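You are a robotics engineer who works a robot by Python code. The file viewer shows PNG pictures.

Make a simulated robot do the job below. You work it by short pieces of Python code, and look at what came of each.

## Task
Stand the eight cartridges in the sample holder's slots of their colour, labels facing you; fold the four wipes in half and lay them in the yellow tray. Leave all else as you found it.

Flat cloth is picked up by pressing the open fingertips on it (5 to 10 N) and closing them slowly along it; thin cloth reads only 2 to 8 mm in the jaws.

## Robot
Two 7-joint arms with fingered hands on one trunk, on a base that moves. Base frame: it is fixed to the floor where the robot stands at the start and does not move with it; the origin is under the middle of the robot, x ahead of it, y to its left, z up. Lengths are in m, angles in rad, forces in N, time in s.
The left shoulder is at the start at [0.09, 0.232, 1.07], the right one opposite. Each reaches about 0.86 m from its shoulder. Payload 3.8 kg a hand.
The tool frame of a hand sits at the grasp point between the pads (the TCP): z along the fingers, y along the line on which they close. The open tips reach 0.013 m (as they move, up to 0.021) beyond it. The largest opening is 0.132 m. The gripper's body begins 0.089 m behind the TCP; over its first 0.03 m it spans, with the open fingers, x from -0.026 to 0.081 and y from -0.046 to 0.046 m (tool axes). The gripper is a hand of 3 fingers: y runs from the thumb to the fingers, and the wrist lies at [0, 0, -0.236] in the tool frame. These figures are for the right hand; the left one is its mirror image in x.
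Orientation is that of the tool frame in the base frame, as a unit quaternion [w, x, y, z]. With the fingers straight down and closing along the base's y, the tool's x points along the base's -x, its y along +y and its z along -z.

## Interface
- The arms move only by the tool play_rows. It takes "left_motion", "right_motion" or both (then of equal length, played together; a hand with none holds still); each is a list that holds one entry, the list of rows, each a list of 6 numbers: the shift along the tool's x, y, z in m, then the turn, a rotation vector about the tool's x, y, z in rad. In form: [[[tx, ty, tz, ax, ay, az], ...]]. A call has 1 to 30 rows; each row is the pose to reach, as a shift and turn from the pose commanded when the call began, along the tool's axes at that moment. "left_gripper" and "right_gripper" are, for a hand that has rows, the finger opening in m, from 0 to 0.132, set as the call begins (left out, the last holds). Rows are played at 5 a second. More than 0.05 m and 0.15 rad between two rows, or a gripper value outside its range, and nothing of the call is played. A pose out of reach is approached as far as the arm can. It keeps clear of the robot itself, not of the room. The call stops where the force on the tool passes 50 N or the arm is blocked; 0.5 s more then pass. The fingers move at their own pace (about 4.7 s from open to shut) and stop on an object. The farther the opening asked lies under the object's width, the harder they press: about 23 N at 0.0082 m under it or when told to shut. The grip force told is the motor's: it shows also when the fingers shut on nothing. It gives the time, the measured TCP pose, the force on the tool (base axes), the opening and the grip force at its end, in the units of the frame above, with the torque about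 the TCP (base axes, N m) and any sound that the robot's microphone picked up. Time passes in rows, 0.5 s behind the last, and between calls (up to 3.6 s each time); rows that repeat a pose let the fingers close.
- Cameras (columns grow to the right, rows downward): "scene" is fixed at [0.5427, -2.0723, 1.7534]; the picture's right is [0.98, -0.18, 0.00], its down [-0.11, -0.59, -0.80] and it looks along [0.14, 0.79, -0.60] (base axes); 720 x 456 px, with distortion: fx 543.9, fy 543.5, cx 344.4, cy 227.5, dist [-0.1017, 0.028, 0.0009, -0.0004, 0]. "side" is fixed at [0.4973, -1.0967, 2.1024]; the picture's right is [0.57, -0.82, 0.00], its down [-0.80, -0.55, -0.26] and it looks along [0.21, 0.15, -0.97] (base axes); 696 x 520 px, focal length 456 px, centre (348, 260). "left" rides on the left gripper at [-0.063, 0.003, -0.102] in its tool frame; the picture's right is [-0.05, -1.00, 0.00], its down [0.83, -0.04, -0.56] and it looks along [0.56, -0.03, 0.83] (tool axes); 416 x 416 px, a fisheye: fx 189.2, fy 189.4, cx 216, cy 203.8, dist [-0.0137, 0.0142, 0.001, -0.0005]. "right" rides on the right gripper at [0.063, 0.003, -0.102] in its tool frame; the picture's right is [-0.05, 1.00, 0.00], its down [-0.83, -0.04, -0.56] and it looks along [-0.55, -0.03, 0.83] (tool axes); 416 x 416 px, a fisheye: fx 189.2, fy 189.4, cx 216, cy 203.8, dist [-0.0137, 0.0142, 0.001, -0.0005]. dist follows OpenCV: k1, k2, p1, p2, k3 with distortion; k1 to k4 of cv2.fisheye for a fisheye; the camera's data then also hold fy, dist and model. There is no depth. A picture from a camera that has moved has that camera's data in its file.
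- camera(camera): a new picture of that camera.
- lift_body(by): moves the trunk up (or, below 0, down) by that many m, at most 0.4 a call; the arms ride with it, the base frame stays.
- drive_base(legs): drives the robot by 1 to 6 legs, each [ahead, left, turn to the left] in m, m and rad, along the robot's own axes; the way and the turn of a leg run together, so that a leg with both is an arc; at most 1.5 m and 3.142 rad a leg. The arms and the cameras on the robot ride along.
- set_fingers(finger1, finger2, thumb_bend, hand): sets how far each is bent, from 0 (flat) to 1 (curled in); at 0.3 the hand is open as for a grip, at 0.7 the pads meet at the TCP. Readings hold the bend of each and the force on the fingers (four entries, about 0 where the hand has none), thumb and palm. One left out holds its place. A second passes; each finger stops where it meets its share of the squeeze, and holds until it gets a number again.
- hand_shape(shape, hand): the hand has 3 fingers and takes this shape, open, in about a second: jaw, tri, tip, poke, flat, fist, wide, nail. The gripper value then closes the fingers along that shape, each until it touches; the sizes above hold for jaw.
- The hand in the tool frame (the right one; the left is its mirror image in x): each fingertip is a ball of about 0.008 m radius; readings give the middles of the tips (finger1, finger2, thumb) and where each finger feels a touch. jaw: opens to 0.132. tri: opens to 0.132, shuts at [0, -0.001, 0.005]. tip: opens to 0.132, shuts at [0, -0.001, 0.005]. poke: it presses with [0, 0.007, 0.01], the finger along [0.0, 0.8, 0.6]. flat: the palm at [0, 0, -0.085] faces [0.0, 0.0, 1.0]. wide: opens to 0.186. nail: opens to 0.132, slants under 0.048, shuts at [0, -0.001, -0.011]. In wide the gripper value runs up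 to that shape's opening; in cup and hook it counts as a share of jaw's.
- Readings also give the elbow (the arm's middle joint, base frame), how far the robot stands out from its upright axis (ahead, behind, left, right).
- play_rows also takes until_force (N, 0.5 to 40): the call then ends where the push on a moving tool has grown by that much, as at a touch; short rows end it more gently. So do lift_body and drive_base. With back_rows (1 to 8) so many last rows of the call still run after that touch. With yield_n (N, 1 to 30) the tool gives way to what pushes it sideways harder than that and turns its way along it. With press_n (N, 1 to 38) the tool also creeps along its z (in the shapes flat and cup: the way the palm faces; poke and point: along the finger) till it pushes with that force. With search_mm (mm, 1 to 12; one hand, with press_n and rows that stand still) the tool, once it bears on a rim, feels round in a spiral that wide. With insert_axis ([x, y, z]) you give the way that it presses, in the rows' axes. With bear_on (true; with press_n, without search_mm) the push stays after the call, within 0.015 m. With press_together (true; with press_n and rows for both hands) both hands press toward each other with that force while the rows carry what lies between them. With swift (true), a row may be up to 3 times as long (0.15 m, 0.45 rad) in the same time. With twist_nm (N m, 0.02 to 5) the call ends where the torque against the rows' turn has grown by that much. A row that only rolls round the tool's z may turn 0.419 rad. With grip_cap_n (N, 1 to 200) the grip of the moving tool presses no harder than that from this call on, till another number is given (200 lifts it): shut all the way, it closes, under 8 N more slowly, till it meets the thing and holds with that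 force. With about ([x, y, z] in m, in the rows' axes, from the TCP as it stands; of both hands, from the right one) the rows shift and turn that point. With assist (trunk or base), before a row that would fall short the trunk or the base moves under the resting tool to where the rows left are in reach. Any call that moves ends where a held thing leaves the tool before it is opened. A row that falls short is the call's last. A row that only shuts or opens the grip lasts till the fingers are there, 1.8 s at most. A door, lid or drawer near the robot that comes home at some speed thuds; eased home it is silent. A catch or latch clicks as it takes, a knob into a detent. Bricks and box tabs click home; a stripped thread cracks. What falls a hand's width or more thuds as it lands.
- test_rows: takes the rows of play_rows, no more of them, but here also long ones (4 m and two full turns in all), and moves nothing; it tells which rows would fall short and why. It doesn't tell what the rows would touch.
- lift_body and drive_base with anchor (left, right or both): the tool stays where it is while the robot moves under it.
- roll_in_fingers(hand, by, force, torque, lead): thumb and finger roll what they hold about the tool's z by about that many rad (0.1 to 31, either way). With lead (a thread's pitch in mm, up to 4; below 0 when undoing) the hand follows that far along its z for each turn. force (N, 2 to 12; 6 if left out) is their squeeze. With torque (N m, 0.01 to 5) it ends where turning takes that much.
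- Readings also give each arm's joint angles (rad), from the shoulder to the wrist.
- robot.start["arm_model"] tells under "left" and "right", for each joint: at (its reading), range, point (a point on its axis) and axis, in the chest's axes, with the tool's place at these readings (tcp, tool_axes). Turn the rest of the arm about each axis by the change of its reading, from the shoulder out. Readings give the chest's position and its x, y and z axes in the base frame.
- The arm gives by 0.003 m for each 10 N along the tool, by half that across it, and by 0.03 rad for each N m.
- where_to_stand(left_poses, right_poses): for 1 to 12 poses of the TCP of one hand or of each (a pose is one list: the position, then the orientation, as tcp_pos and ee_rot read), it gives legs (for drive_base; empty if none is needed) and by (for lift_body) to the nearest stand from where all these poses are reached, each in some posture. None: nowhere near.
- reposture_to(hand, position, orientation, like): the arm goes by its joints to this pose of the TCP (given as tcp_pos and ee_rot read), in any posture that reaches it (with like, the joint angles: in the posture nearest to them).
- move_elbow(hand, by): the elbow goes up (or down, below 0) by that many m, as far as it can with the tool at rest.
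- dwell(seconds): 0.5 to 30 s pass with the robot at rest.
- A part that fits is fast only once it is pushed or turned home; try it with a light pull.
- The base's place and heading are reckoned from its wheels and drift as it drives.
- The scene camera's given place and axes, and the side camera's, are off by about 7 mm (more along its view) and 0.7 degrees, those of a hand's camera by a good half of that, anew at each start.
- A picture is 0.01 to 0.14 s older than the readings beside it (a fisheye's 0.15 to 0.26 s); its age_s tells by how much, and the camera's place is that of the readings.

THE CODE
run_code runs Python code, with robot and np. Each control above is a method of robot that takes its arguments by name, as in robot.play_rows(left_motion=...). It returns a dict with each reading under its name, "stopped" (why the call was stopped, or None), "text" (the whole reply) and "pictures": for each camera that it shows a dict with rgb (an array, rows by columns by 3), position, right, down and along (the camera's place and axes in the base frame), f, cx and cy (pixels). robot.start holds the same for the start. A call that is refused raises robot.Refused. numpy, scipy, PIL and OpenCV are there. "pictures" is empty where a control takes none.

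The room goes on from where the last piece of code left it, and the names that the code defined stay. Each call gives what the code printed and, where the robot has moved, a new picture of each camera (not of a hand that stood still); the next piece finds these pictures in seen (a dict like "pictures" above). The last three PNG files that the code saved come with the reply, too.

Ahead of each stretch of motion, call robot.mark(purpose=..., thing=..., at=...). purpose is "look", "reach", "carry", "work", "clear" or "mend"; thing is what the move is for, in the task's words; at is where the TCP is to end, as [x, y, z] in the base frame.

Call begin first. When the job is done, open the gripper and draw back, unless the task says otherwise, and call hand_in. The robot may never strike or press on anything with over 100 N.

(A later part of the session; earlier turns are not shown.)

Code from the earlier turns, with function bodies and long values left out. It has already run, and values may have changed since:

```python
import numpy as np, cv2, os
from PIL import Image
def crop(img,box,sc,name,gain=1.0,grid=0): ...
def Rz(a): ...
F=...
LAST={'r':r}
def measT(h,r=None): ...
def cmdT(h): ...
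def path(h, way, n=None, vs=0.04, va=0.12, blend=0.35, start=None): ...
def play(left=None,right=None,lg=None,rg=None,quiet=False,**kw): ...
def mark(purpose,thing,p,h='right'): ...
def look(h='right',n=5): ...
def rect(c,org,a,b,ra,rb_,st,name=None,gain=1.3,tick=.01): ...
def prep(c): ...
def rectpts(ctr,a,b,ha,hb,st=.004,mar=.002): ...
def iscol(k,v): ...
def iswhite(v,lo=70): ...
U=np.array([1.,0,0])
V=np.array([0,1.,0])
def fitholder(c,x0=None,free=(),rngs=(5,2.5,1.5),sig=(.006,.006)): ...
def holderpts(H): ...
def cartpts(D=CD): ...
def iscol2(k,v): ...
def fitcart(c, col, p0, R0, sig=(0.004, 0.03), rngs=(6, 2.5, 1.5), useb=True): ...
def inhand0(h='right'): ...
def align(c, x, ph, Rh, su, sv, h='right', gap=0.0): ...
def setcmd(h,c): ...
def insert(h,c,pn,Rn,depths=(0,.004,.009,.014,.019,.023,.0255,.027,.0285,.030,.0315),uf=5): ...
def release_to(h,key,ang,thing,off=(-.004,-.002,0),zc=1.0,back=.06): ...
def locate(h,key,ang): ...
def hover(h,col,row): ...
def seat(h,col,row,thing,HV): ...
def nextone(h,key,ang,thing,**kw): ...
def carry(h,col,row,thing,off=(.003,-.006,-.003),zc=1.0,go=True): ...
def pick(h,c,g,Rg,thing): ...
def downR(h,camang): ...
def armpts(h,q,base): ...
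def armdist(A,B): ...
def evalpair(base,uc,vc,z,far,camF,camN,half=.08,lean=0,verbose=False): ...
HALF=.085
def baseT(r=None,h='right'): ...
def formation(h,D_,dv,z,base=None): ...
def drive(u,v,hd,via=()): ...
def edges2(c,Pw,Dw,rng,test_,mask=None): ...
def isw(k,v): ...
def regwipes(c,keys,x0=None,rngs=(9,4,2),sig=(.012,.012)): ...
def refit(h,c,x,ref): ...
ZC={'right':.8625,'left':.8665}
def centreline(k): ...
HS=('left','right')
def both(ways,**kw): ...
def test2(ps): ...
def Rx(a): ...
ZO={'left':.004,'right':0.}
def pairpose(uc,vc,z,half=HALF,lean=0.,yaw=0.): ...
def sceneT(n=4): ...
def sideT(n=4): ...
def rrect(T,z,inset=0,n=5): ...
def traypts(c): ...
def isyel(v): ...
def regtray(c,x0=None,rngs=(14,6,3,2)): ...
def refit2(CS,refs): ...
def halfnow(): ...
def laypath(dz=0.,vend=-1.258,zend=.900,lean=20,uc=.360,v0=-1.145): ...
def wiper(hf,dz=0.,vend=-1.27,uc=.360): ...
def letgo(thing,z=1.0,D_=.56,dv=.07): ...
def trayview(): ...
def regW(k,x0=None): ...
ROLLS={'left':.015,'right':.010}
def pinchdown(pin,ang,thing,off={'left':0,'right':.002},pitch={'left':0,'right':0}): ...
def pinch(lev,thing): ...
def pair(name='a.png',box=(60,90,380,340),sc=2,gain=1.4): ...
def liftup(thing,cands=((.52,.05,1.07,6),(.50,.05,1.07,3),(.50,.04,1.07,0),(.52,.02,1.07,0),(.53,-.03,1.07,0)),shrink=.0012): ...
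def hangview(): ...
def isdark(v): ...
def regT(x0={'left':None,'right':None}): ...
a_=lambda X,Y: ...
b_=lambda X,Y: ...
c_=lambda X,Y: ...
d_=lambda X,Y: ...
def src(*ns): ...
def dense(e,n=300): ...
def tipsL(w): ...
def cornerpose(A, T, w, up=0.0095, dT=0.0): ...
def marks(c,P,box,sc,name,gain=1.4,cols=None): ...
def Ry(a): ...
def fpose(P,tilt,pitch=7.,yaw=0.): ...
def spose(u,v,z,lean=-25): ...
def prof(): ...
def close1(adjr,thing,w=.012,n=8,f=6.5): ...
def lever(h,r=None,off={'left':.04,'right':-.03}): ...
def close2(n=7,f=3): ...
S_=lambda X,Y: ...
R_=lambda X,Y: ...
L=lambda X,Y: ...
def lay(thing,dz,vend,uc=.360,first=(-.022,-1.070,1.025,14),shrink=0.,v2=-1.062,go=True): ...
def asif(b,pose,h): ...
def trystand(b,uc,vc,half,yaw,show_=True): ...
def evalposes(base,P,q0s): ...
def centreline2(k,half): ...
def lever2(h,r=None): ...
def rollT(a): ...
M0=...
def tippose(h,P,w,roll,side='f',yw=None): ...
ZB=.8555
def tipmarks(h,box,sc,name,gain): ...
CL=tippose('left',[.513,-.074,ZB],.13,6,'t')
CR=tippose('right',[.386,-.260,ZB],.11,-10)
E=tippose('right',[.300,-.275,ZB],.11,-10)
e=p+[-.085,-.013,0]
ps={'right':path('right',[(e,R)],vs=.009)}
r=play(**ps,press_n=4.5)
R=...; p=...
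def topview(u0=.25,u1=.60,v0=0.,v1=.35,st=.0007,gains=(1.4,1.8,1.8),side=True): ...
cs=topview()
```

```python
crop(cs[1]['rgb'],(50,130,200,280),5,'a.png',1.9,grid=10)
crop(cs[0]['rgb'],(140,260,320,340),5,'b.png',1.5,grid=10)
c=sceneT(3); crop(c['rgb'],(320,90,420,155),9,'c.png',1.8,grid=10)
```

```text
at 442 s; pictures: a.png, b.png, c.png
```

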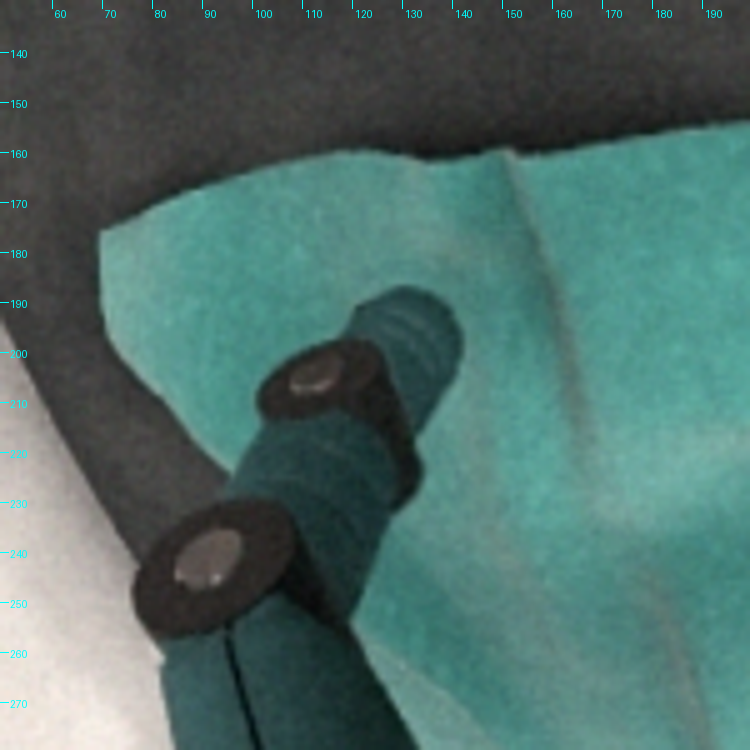

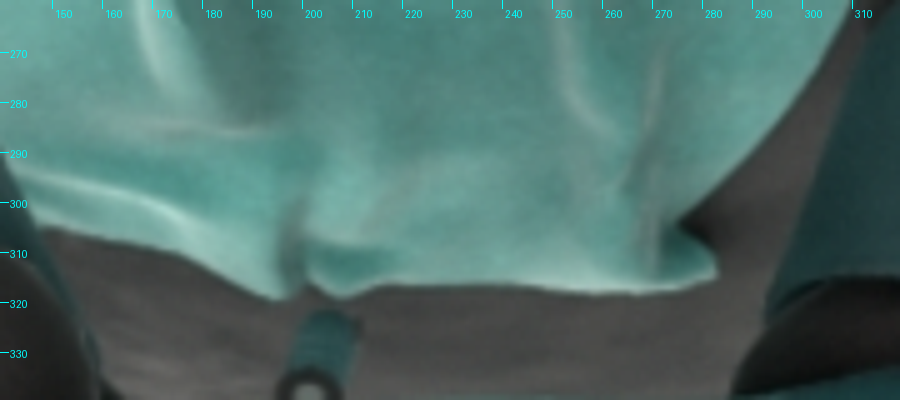

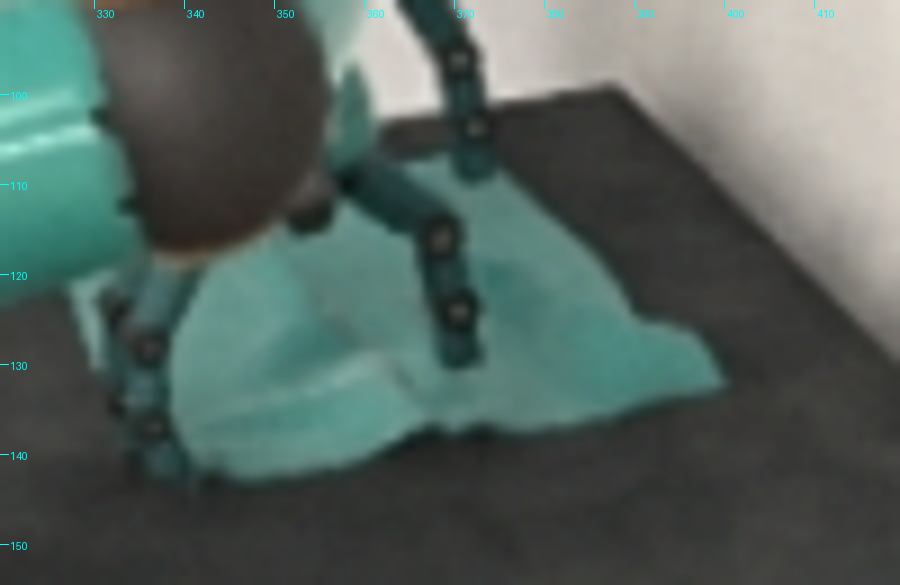

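```python
CL=tippose('left',[.342,-.083,ZB],.13,-8); CR=tippose('right',[.506,-.273,ZB],.11,7,'t')
EL=tippose('left',[.295,-.080,ZB],.13,-8); ER=tippose('right',[.518,-.292,ZB],.11,7,'t')
print(CL[0],CR[0],EL[0],ER[0])
pl,Rl=cmdT('left'); pr_,Rr=cmdT('right')
ways={'left':[(pl+[0,0,.016],Rl),(CL[0]+[0,0,.022],CL[1]),(CL[0]+[0,0,.010],CL[1])],
      'right':[(pr_+[0,0,.022],Rr),(CR[0]+[0,0,.028],CR[1]),(CR[0]+[0,0,.014],CR[1])]}
ps=both(ways,vs=.02,va=.07); print(len(ps['left']))
if test2({'left':ps['left']+[CL,EL],'right':ps['right']+[CR,ER]}):
    mark('reach','teal wipe',CR[0],'right'); r=play(**ps)
    for h in HS:
        p,R=measT(h); print(h,(np.array(r[h+'_fingertips'])@R.T+p).round(4))
    cs=topview(); pair('b.png',(20,40,400,380),2,1.3)
```

```text
[ 0.4136 -0.085   0.8746] [ 0.443  -0.2712  0.8673] [ 0.3666 -0.082   0.8746] [ 0.455  -0.2902  0.8673]
8
t 444.1 stopped None
left tcp [ 0.4134 -0.085   0.8822] err [-0.0002 -0.     -0.0024] [-0.001  0.015 -0.002] F [-0.3 -0.5  0.2] M [ 0.06 -0.04  0.04] gap 0.1302 grip 0.0
   q [2.29, 0.84, -1.686, 1.272, -1.295, 1.339, 0.744] elbow [0.15 0.1  1.15] ff [0.0, 0.1, 0.0, 0.0, 0.0, 0.1] tips [[-0.0121, 0.0729, 0.0062], [0.0116, 0.0728, 0.0041], [-0.0001, -0.0738, 0.0038]]
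right tcp [ 0.4405 -0.2723  0.8764] err [-0.0025 -0.0011 -0.0049] [-0.004  0.     0.004] F [0.1 0.1 0.3] M [0. 0. 0.] gap 0.1102 grip 0.0
   q [2.162, 0.63, -1.471, 0.817, -1.293, 1.669, 0.791] elbow [ 0.23 -0.46  1.1 ] ff [0.0, 0.0, 0.1, 0.0, 0.0, 0.0] tips [[0.0122, 0.0632, 0.005], [-0.0123, 0.0625, 0.0052], [0.0003, -0.065, 0.0045]]
   ["left joints allow a turn about the tool's z of: [3.665, -2.269]", "right joints allow a turn about the tool's z of: [2.269, -3.665]", 'stops so far: 1']
left [[ 0.3422 -0.0708  0.867 ]
 [ 0.3413 -0.0945  0.8691]
 [ 0.4871 -0.0872  0.8876]]
right [[ 0.3769 -0.2829  0.8792]
 [ 0.3782 -0.2585  0.8788]
 [ 0.5045 -0.2742  0.864 ]]
at 444 s; pictures: scene, right, left, side, a.png, b.png
```

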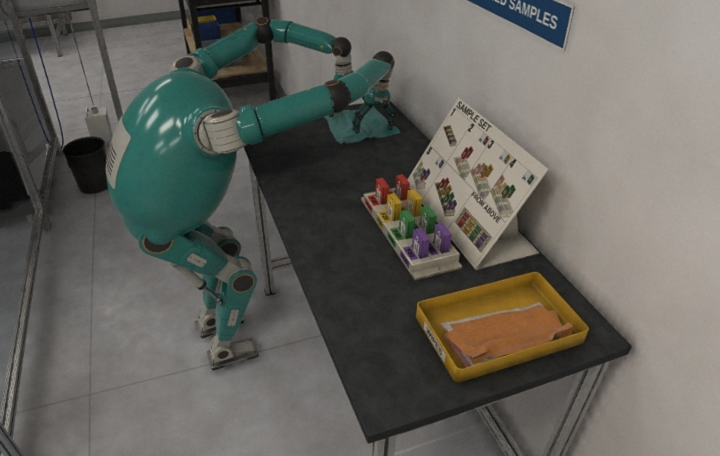

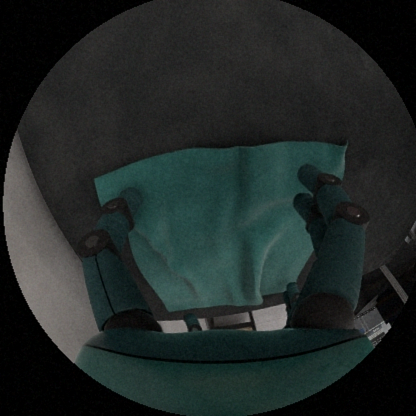

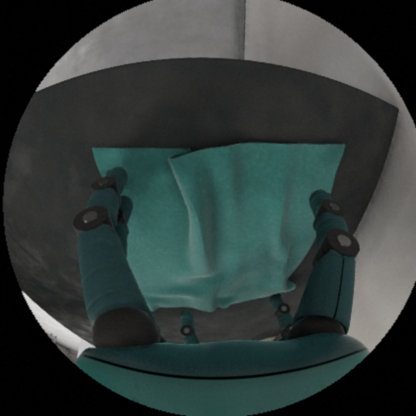

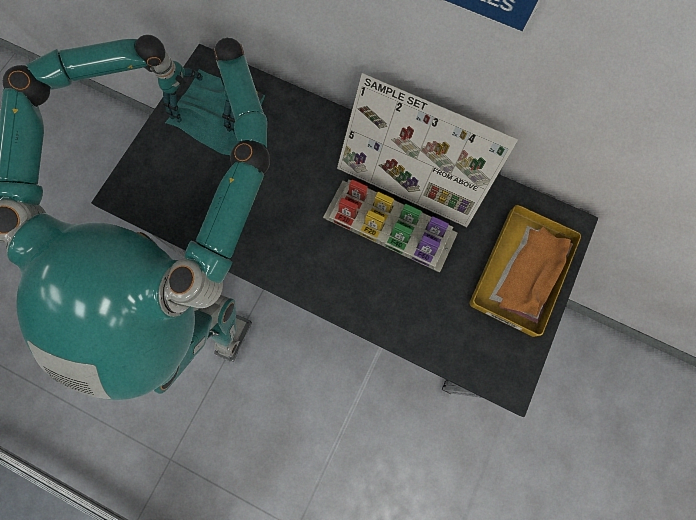

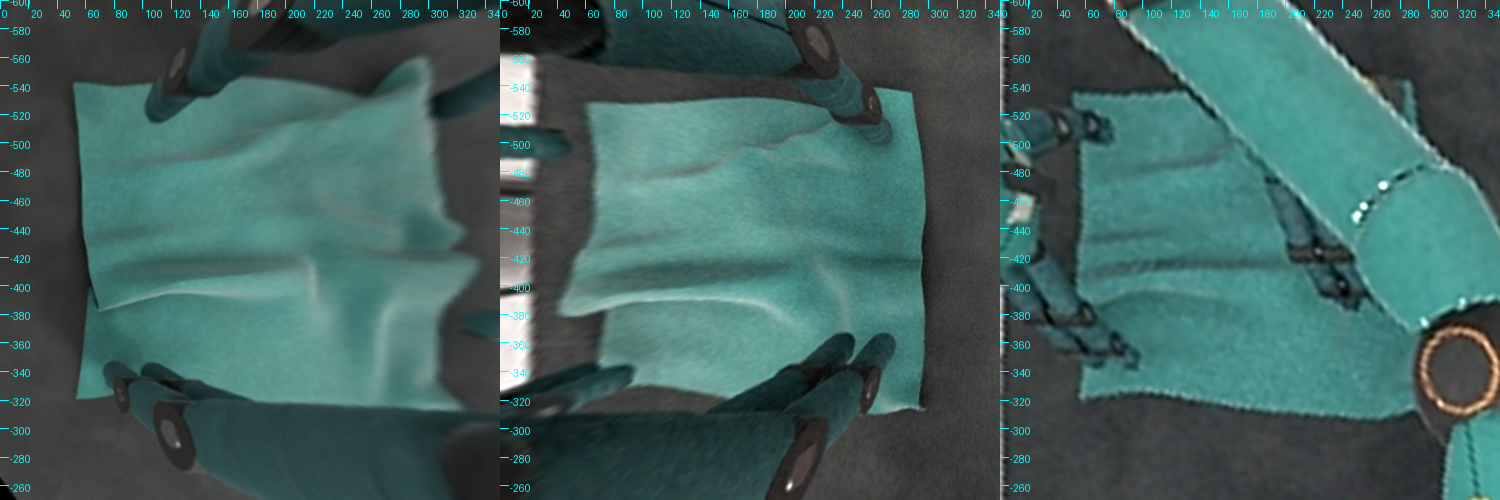

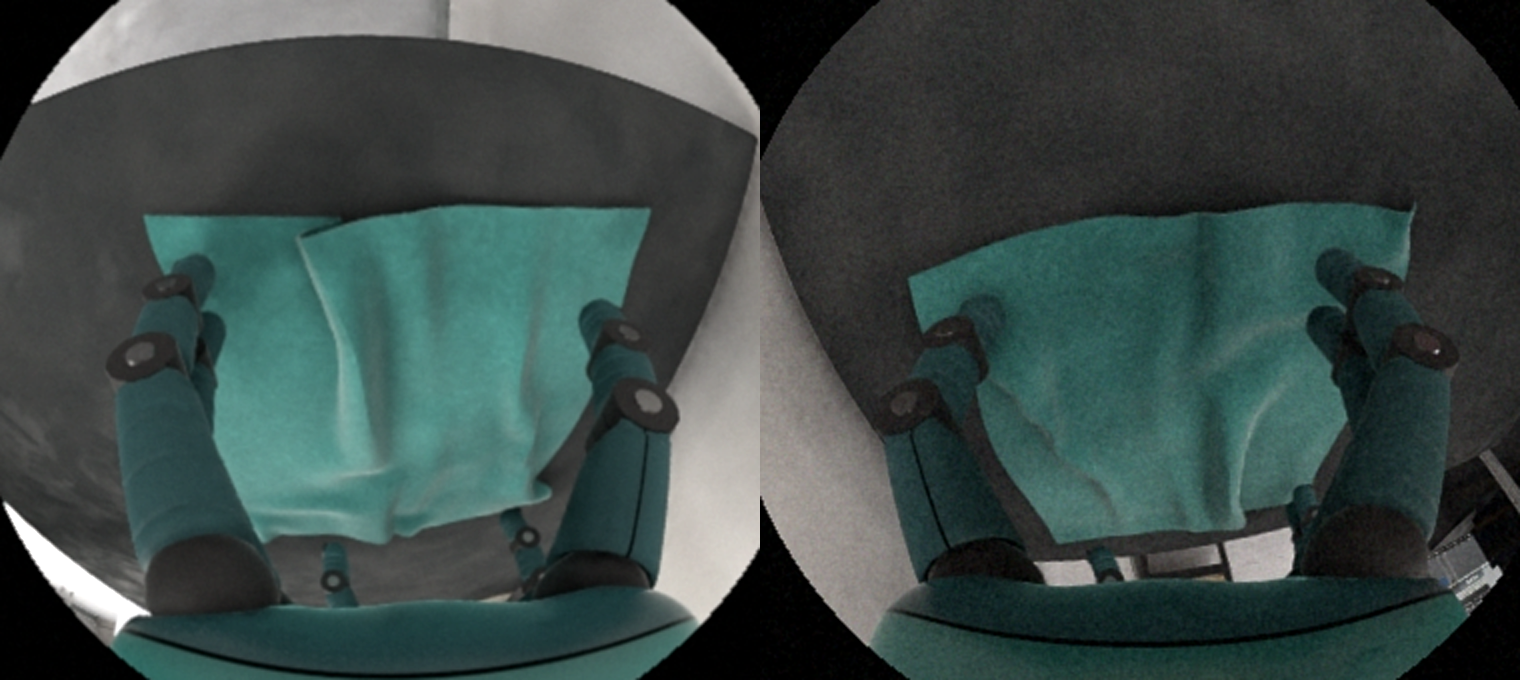

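```python
CR=tippose('right',[.510,-.275,ZB],.11,7,'t')
r=play(left=[(CL[0]+[0,0,.004],CL[1])],right=[(CR[0]+[0,0,.005],CR[1])],quiet=True)
r=play(**{h:[cmdT(h)]*4 for h in HS},press_n=4.5)
pl,Rl=cmdT('left'); pr_,Rr=cmdT('right')
ps=both({'left':[(pl+[-.046,.004,0],Rl)],'right':[(pr_+[.014,-.015,0],Rr)]},vs=.007)
mark('mend','teal wipe',ps['left'][-1][0],'left')
r=play(**ps,press_n=4.5)
for h in HS:
    p,R=measT(h); print(h,(np.array(r[h+'_fingertips'])@R.T+p).round(4))
cs=topview(); pair('b.png',(20,40,400,380),2,1.3)
```

```text
t 446.0 stopped None
left tcp [ 0.4135 -0.0852  0.8727] err [0. 0. 0.] [0. 0. 0.] F [ 1.  -0.3  5.1] M [0.08 0.27 0.03] gap 0.1302 grip 0.1
   q [2.274, 0.831, -1.688, 1.265, -1.3, 1.328, 0.742] elbow [0.15 0.1  1.14] ff [0.0, 0.0, 0.0, 0.0, 0.0, 0.1] tips [[-0.0119, 0.0729, 0.0053], [0.0116, 0.0728, 0.0041], [-0.0001, -0.0738, 0.0038]]
right tcp [ 0.4446 -0.2741  0.8661] err [0. 0. 0.] [0. 0. 0.] F [-1.2 -0.2  5.7] M [ 0.03 -0.38  0.  ] gap 0.1104 grip 0.2
   q [2.147, 0.627, -1.475, 0.81, -1.306, 1.646, 0.782] elbow [ 0.24 -0.46  1.1 ] ff [0.0, 0.0, 0.0, 0.0, 0.0, 0.0] tips [[0.0122, 0.0632, 0.005], [-0.0123, 0.0625, 0.0052], [0.0003, -0.065, 0.0045]]
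   ["left joints allow a turn about the tool's z of: [3.665, -2.269]", "right joints allow a turn about the tool's z of: [2.269, -3.665]", 'stops so far: 1']
t 448.3 stopped None
left tcp [ 0.3686 -0.081   0.8727] err [0. 0. 0.] [0. 0. 0.] F [ 2.6 -1.   4.1] M [0.15 0.18 0.02] gap 0.13 grip 0.0
   q [2.297, 0.949, -1.693, 1.524, -1.333, 1.302, 0.881] elbow [0.13 0.13 1.15] ff [0.5, 0.0, 0.0, 0.0, 0.1, 0.1] tips [[-0.0125, 0.0713, 0.0057], [0.0116, 0.0728, 0.0041], [-0.0001, -0.0738, 0.0038]]
right tcp [ 0.4576 -0.2875  0.866 ] err [0. 0. 0.] [0. 0. 0.] F [-2.9  1.9  5. ] M [ 0.05 -0.3   0.12] gap 0.1102 grip 0.0
   q [2.143, 0.611, -1.477, 0.721, -1.311, 1.66, 0.7] elbow [ 0.23 -0.45  1.1 ] ff [0.0, 0.0, 0.0, 0.0, 0.0, 0.0] tips [[0.0122, 0.0632, 0.005], [-0.0123, 0.0625, 0.0052], [-0.0008, -0.0643, 0.0038]]
   ["left joints allow a turn about the tool's z of: [3.84, -2.094]", "right joints allow a turn about the tool's z of: [2.269, -3.665]", 'stops so far: 1']
left [[ 0.2989 -0.0664  0.8584]
 [ 0.2965 -0.0904  0.8598]
 [ 0.4423 -0.0831  0.8779]]
right [[ 0.394  -0.2985  0.8682]
 [ 0.3951 -0.274   0.8679]
 [ 0.521  -0.2879  0.8549]]
at 449 s; pictures: scene, right, left, side, a.png, b.png
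```

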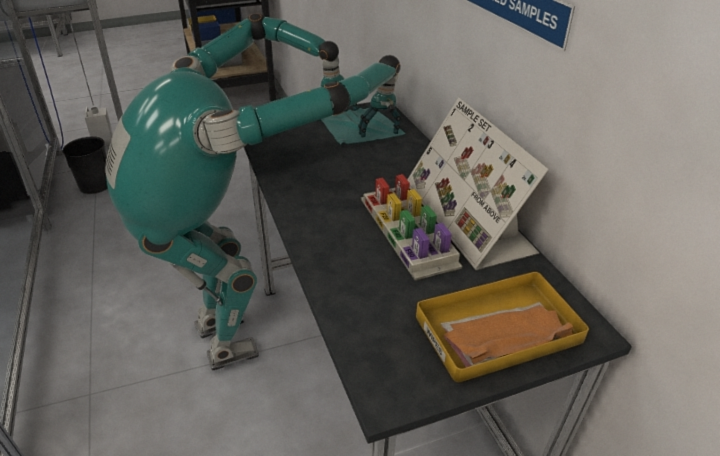

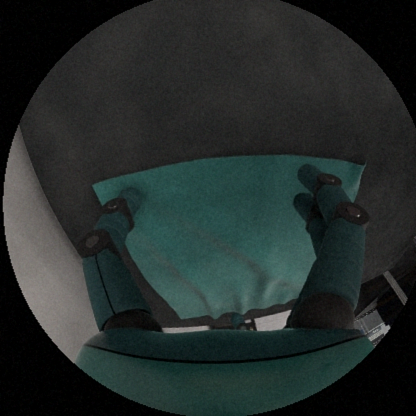

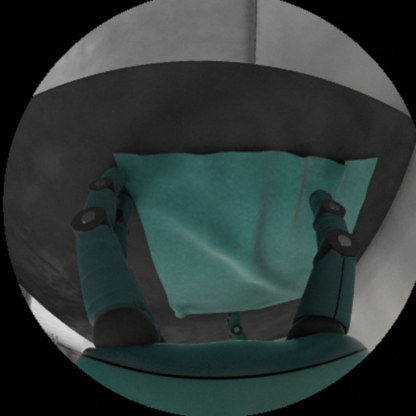

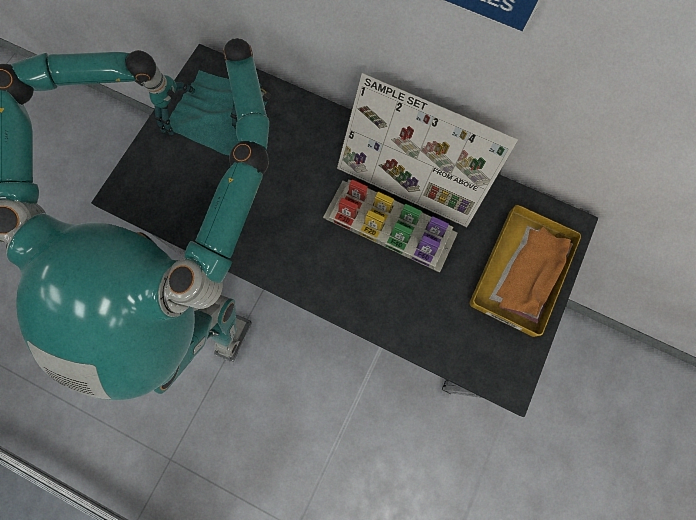

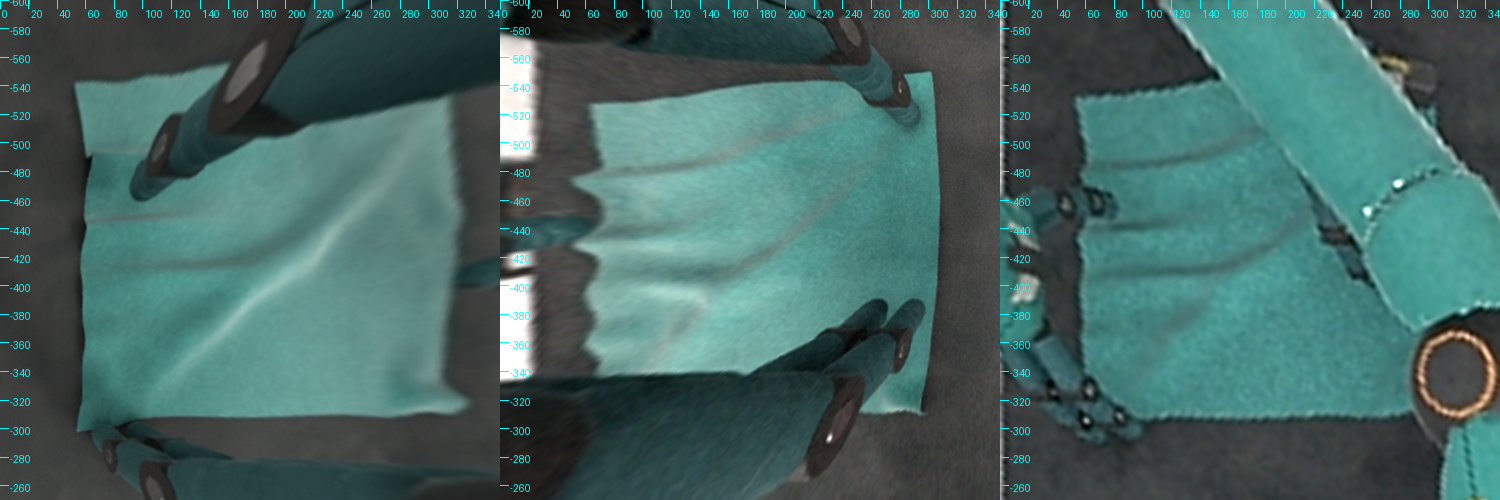

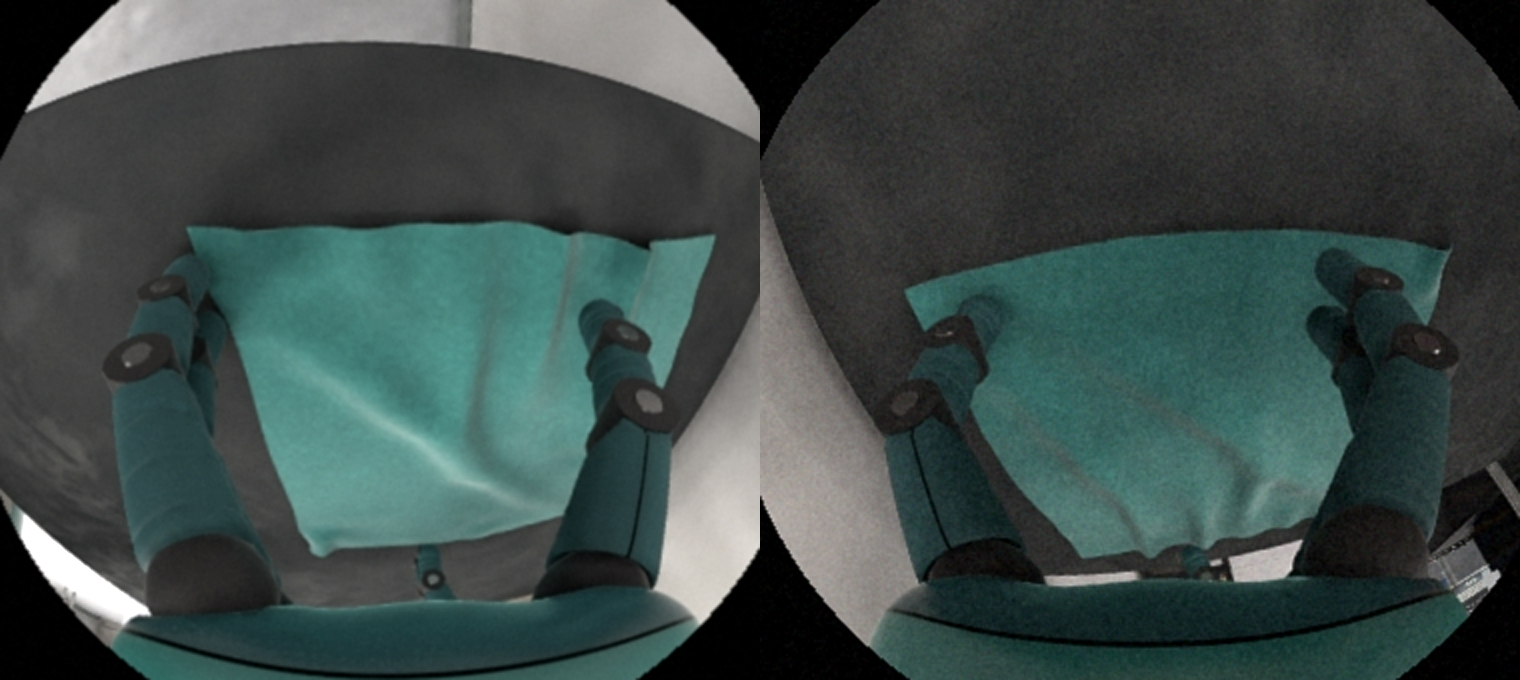

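```python
print(ZC,HALF,ROLLS,{h:M0[h] for h in HS})
yaw=np.arctan2(.174,-.008)   # pair axis from right to left hand
RW={'left':rollT(.008)@Rz(yaw)@downR('left',0),'right':rollT(.015)@Rz(yaw)@downR('right',180)}
PIN={'left':np.array([.420,-.092,0]),'right':np.array([.428,-.266,0])}
pl,Rl=cmdT('left'); pr_,Rr=cmdT('right')
ways={'left':[(pl+[0,0,.020],Rl),(PIN['left']+[0,0,.895+ZO['left']],RW['left'])],'right':[(pr_+[0,0,.020],Rr),(PIN['right']+[0,0,.895],RW['right'])]}
ps=both(ways,vs=.012,va=.05); print(len(ps['left']),np.degrees(yaw))
if test2({h:ps[h]+[(ps[h][-1][0]-[0,0,.035],RW[h])] for h in HS}):
    mark('reach','teal wipe',ps['left'][-1][0],'left')
    r=play(**{h:ps[h][:3] for h in HS},quiet=True)
    r=play(**{h:ps[h][3:]+[ps[h][-1]]*3 for h in HS},lg=.068,rg=.068)
    for h in HS:
        p,R=measT(h); print(h,(np.array(r[h+'_fingertips'])@R.T+p).round(4))
    cs=topview(); pair('b.png',(20,40,400,380),2,1.3)
```

```text
{'right': 0.8625, 'left': 0.8665} 0.085 {'left': 0.011, 'right': 0.01} {'left': array([-0.0453, -0.0453,  0.02  ]), 'right': array([-0.0232, -0.0276,  0.    ])}
8 92.6324348689865
t 451.8 stopped None
left tcp [ 0.419  -0.0921  0.8956] err [-0.001  -0.0001 -0.0034] [ 0.    -0.011  0.002] F [-0.5 -0.4  0. ] M [ 0.07 -0.07  0.02] gap 0.0673 grip 0.0
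   q [2.285, 0.716, -1.655, 1.011, -1.204, 1.51, 0.684] elbow [0.16 0.06 1.14] ff [0.0, 0.0, 0.0, 0.1, 0.0, 0.0] tips [[-0.0123, 0.0409, 0.0046], [0.0121, 0.0419, 0.0049], [0.0001, -0.0427, 0.0037]]
right tcp [ 0.4295 -0.2677  0.8924] err [ 0.0015 -0.0017 -0.0026] [-0.001  0.008 -0.007] F [-0.1  0.2  0.2] M [-0.02 -0.02  0.  ] gap 0.0671 grip 0.1
   q [2.189, 0.733, -1.463, 1.073, -1.34, 1.597, 0.881] elbow [ 0.23 -0.49  1.12] ff [0.0, 0.0, 0.1, 0.0, 0.1, 0.1] tips [[0.0114, 0.0429, 0.0052], [-0.0126, 0.0421, 0.0047], [0.0001, -0.043, 0.0038]]
   ["left joints allow a turn about the tool's z of: [3.665, -2.443]", "right joints allow a turn about the tool's z of: [2.094, -3.84]", 'stops so far: 1']
left [[ 0.3775 -0.0817  0.8909]
 [ 0.3777 -0.1062  0.8906]
 [ 0.4616 -0.0902  0.892 ]]
right [[ 0.387  -0.2808  0.8882]
 [ 0.3869 -0.2568  0.8887]
 [ 0.4724 -0.2662  0.8876]]
at 452 s; pictures: scene, right, left, side, a.png, b.png
```

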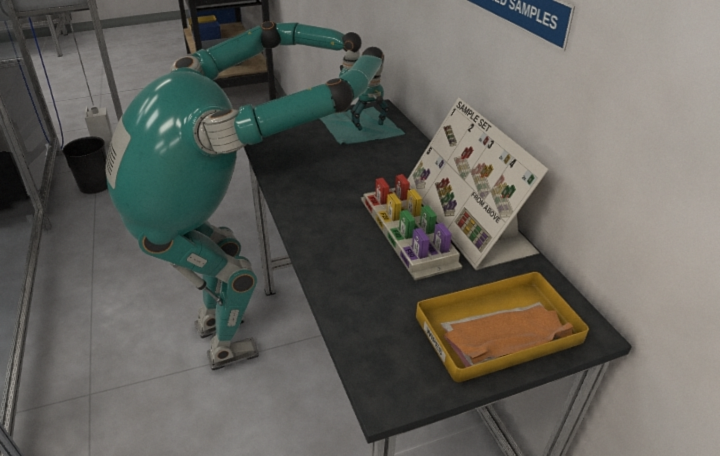

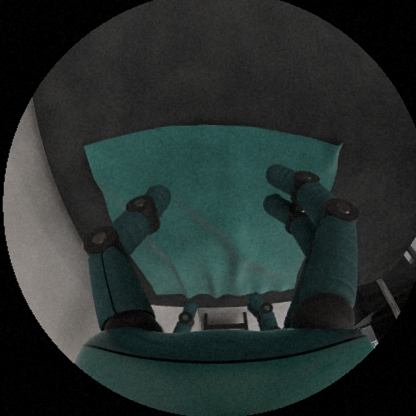

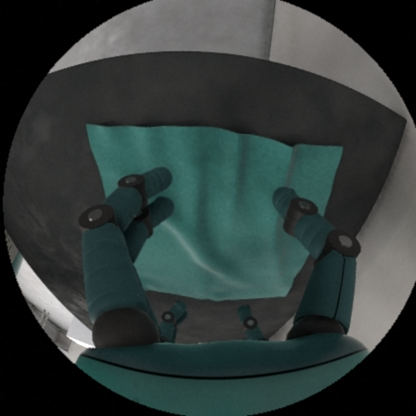

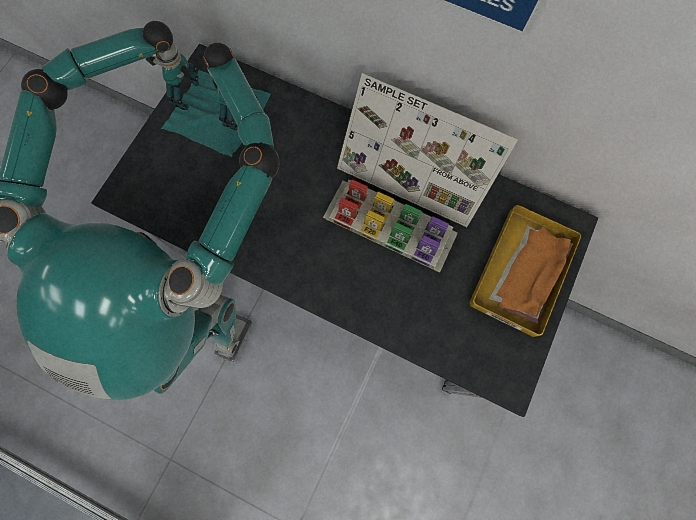

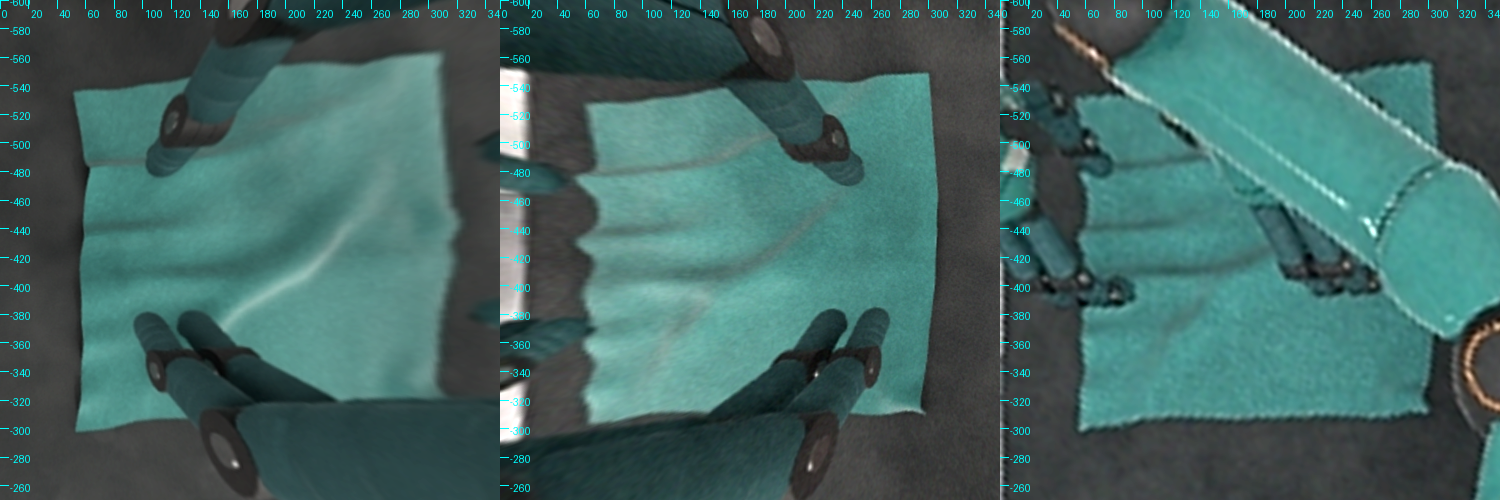

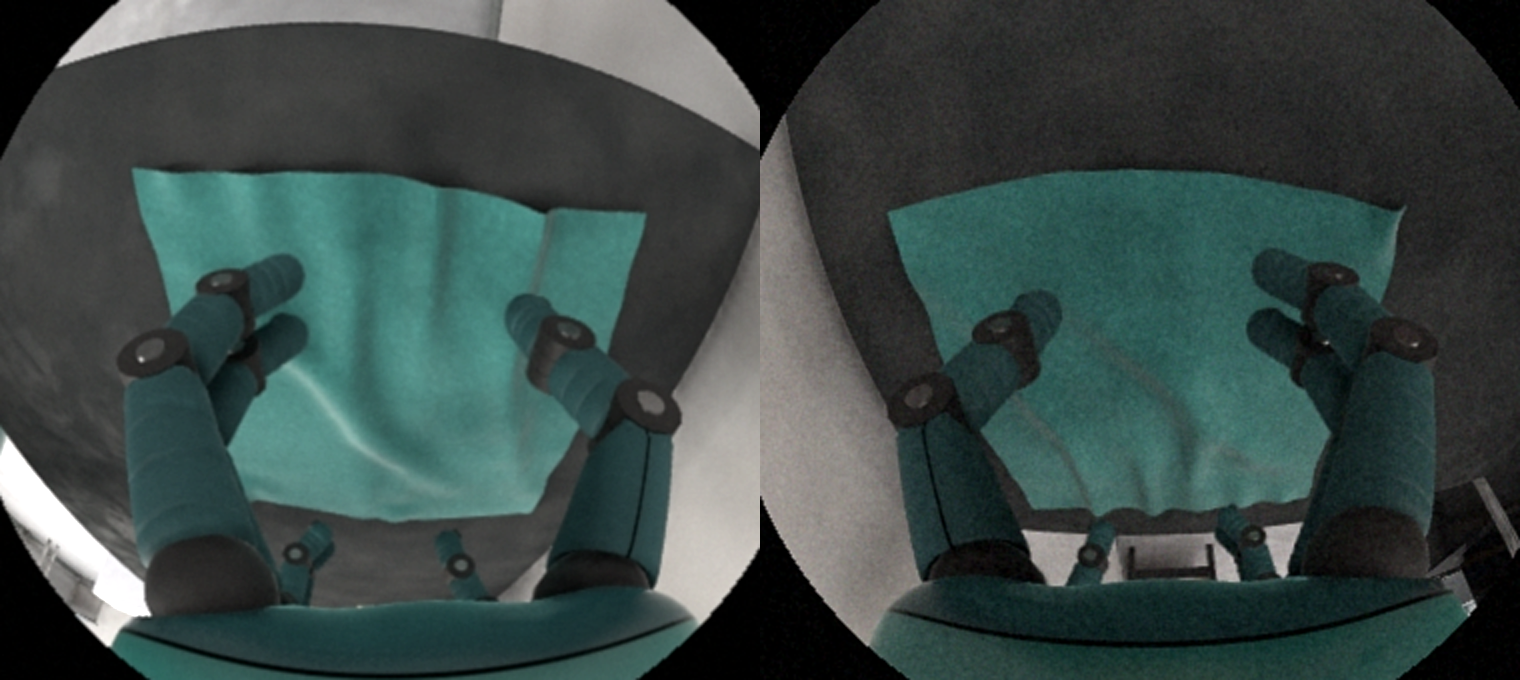

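```python
r=LAST['r']
for h in HS: M0[h]=Rz(-yaw)@F[h].R.T@r[h+'_ft_torque']
print(M0)
h='left'; tgt=np.array([.421,-.091,ZC[h]+.007])
mark('reach','teal wipe',tgt,h)
r=play(left=path(h,[(tgt,RW[h])],vs=.014),quiet=True)
r=play(left=[cmdT(h)]*5,press_n=6.5); print(lever2(h))
p,R=measT(h); print((np.array(r[h+'_fingertips'])@R.T+p).round(4))
c=look(h,2); crop(c['rgb'],(60,100,380,340),3,'a.png',1.4)
```

```text
{'left': array([-0.0737, -0.0676,  0.02  ]), 'right': array([-0.016 ,  0.0233,  0.    ])}
t 454.0 stopped None
left tcp [ 0.4203 -0.0905  0.8651] err [0. 0. 0.] [0. 0. 0.] F [-0.5 -0.5  6.5] M [ 0.09  0.09 -0.01] gap 0.0673 grip 0.1
   q [2.236, 0.707, -1.662, 1.016, -1.223, 1.464, 0.686] elbow [0.17 0.06 1.12] ff [0.0, 0.0, 0.0, 0.1, 0.0, 0.0] tips [[-0.0117, 0.0422, 0.005], [0.0121, 0.0419, 0.0049], [0.0001, -0.0427, 0.0037]]
   ["left joints allow a turn about the tool's z of: [3.665, -2.443]", 'stops so far: 1']
0.0232
[[ 0.3776 -0.0808  0.8602]
 [ 0.379  -0.1045  0.8604]
 [ 0.4629 -0.0885  0.8613]]
at 454 s; pictures: scene, left, side, a.png
```

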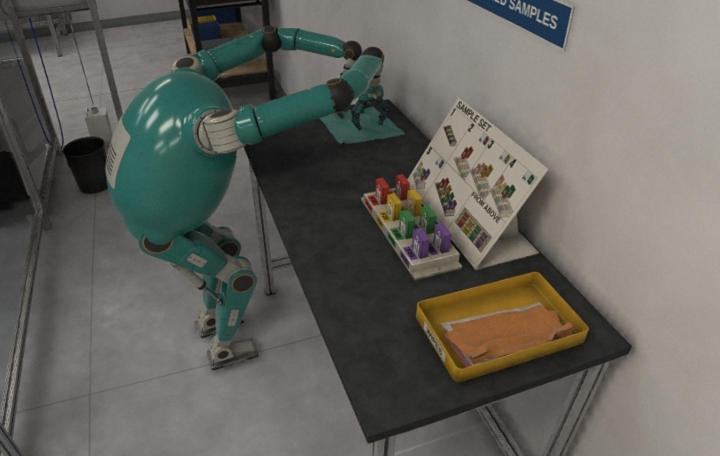

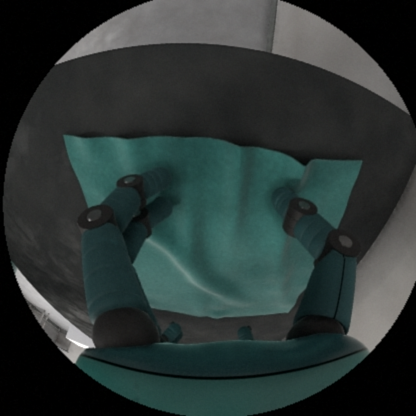

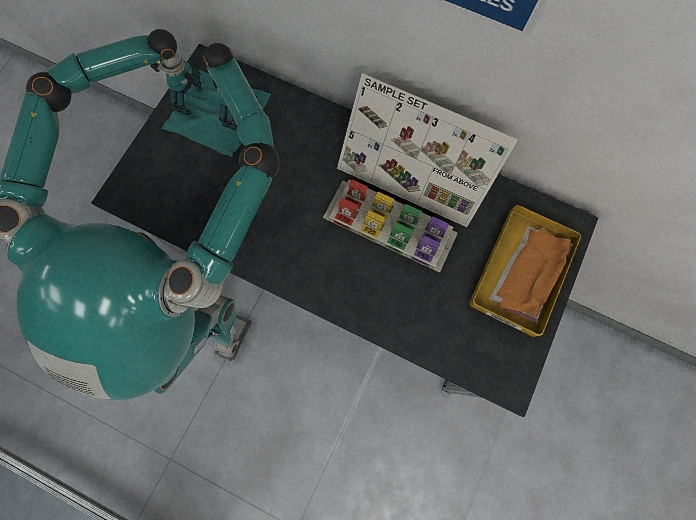

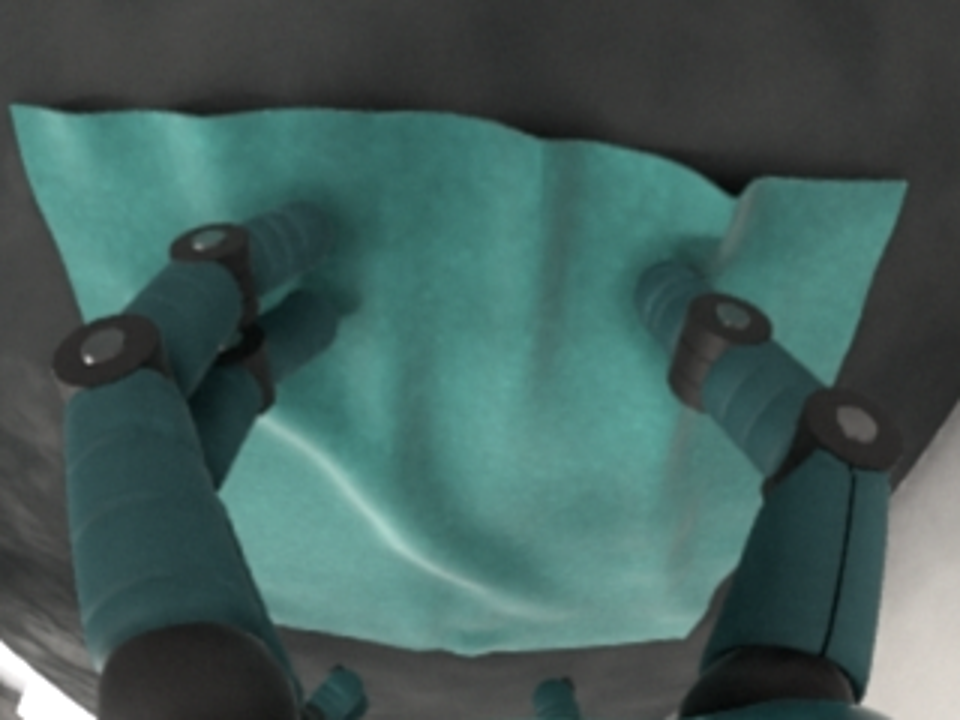

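```python
h='left'; p,R=cmdT(h); mark('work','teal wipe',p,h)
r=play(left=[(p,rollT(.006)@R)]*12,press_n=6.5,lg=.012); print(lever2(h))
cs=topview(); c=cs[0]; crop(c['rgb'],(60,100,380,340),3,'b.png',1.4); crop(cs[1]['rgb'],(60,100,380,340),3,'c.png',1.8)
```

```text
t 456.9 stopped None
left tcp [ 0.4204 -0.091   0.8648] err [0. 0. 0.] [0. 0. 0.] F [-0.5 -0.2  5.8] M [ 0.12 -0.06  0.04] gap 0.011 grip 1.6
   q [2.234, 0.705, -1.66, 1.012, -1.223, 1.464, 0.684] elbow [0.17 0.06 1.12] ff [0.0, 0.0, 0.0, 0.0, 0.0, 0.1] tips [[-0.0114, 0.0053, 0.0048], [0.0114, 0.0092, 0.0046], [0.0, -0.014, 0.003]]
   ["left joints allow a turn about the tool's z of: [3.665, -2.443]", 'stops so far: 1']
0.0006
at 457 s; pictures: scene, left, side, a.png, b.png, c.png
```

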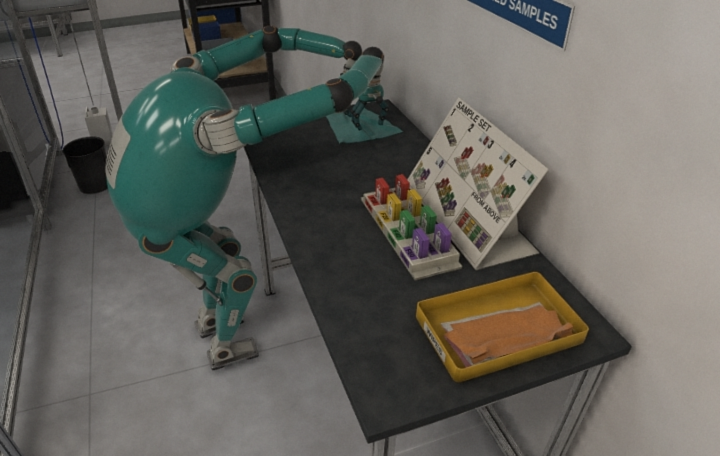

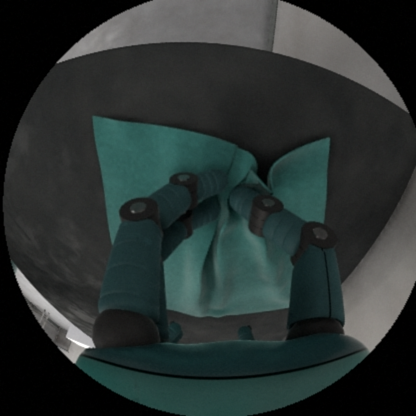

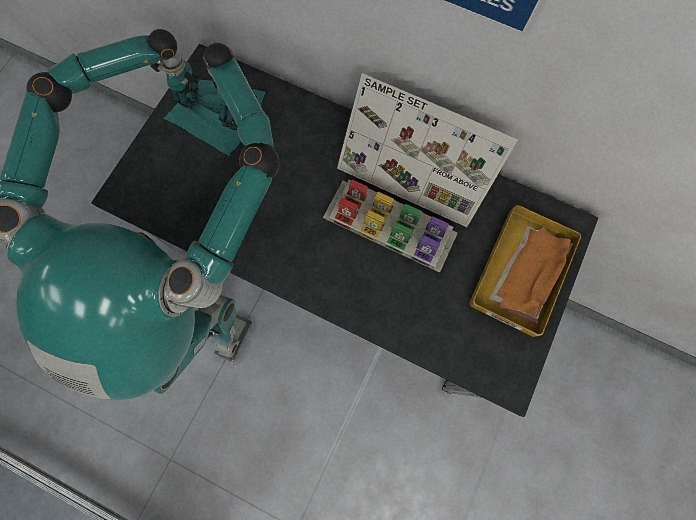

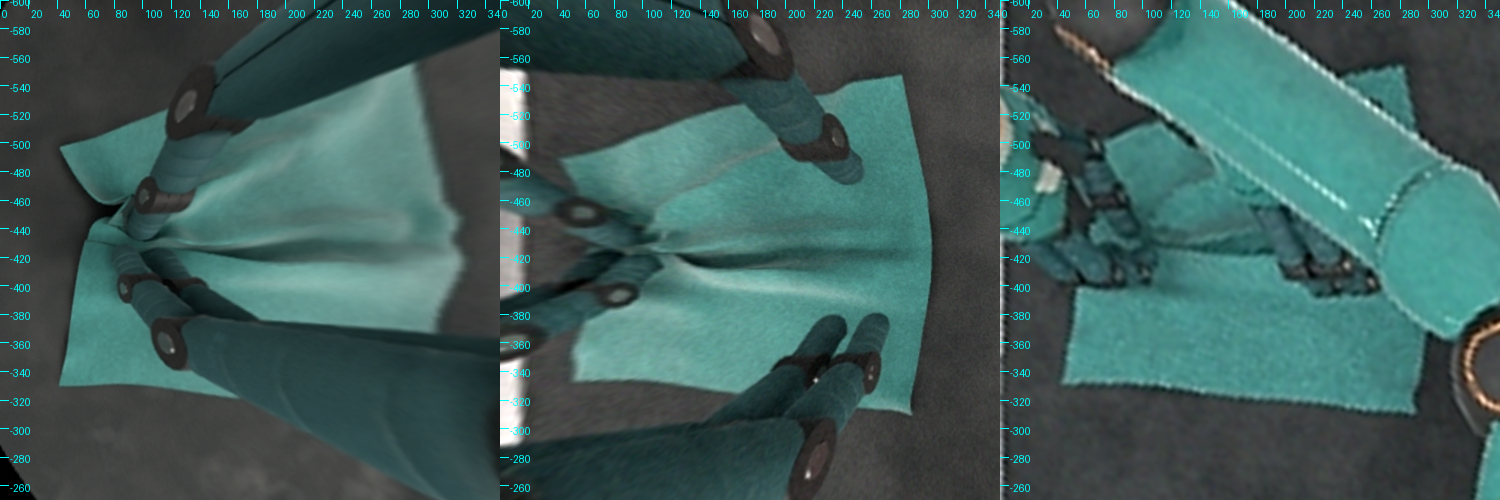

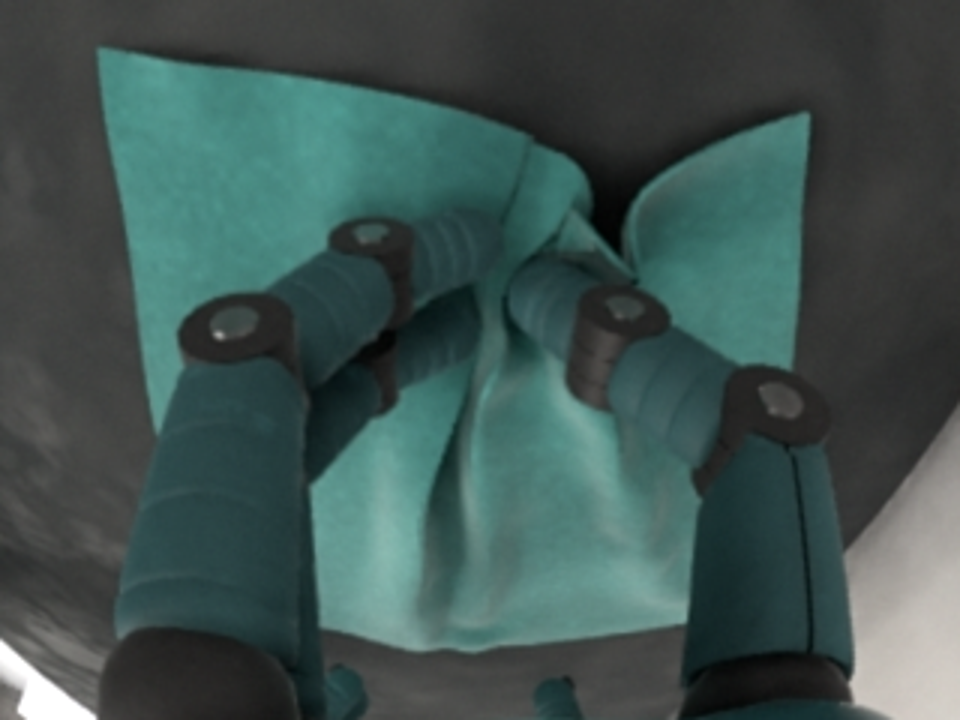

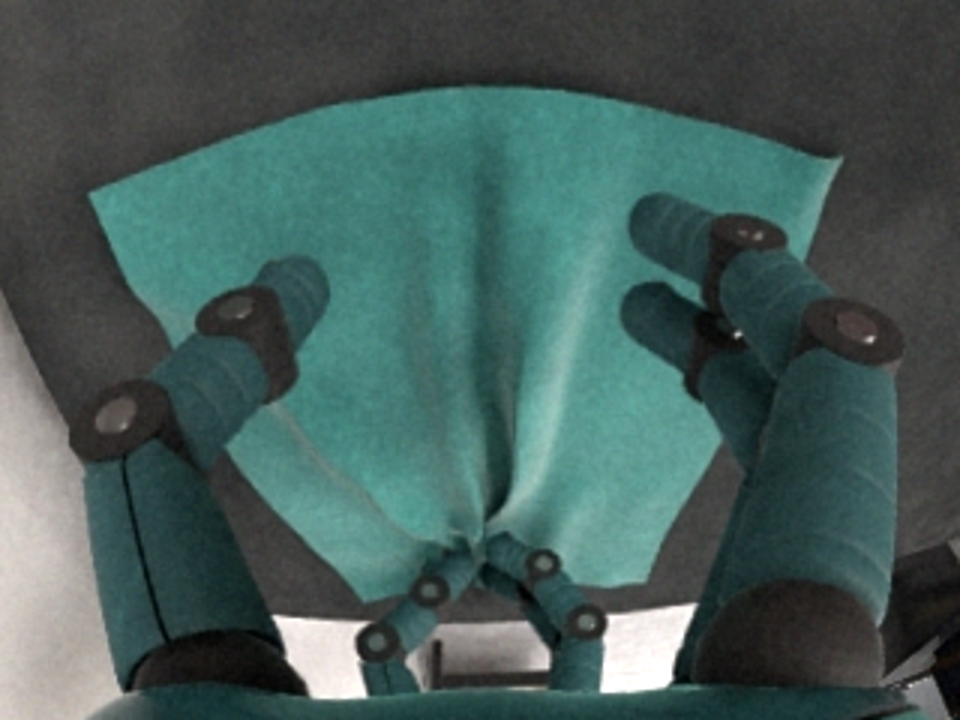

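```python
cl=look('left',6); crop(cl['rgb'],(180,130,300,260),7,'a.png',1.7,grid=10)
cr=look('right',8); crop(cr['rgb'],(180,240,270,310),10,'b.png',2.2,grid=10)
c=sceneT(4); crop(c['rgb'],(320,90,420,155),9,'c.png',1.8,grid=10)
```

```text
at 457 s; pictures: a.png, b.png, c.png
```

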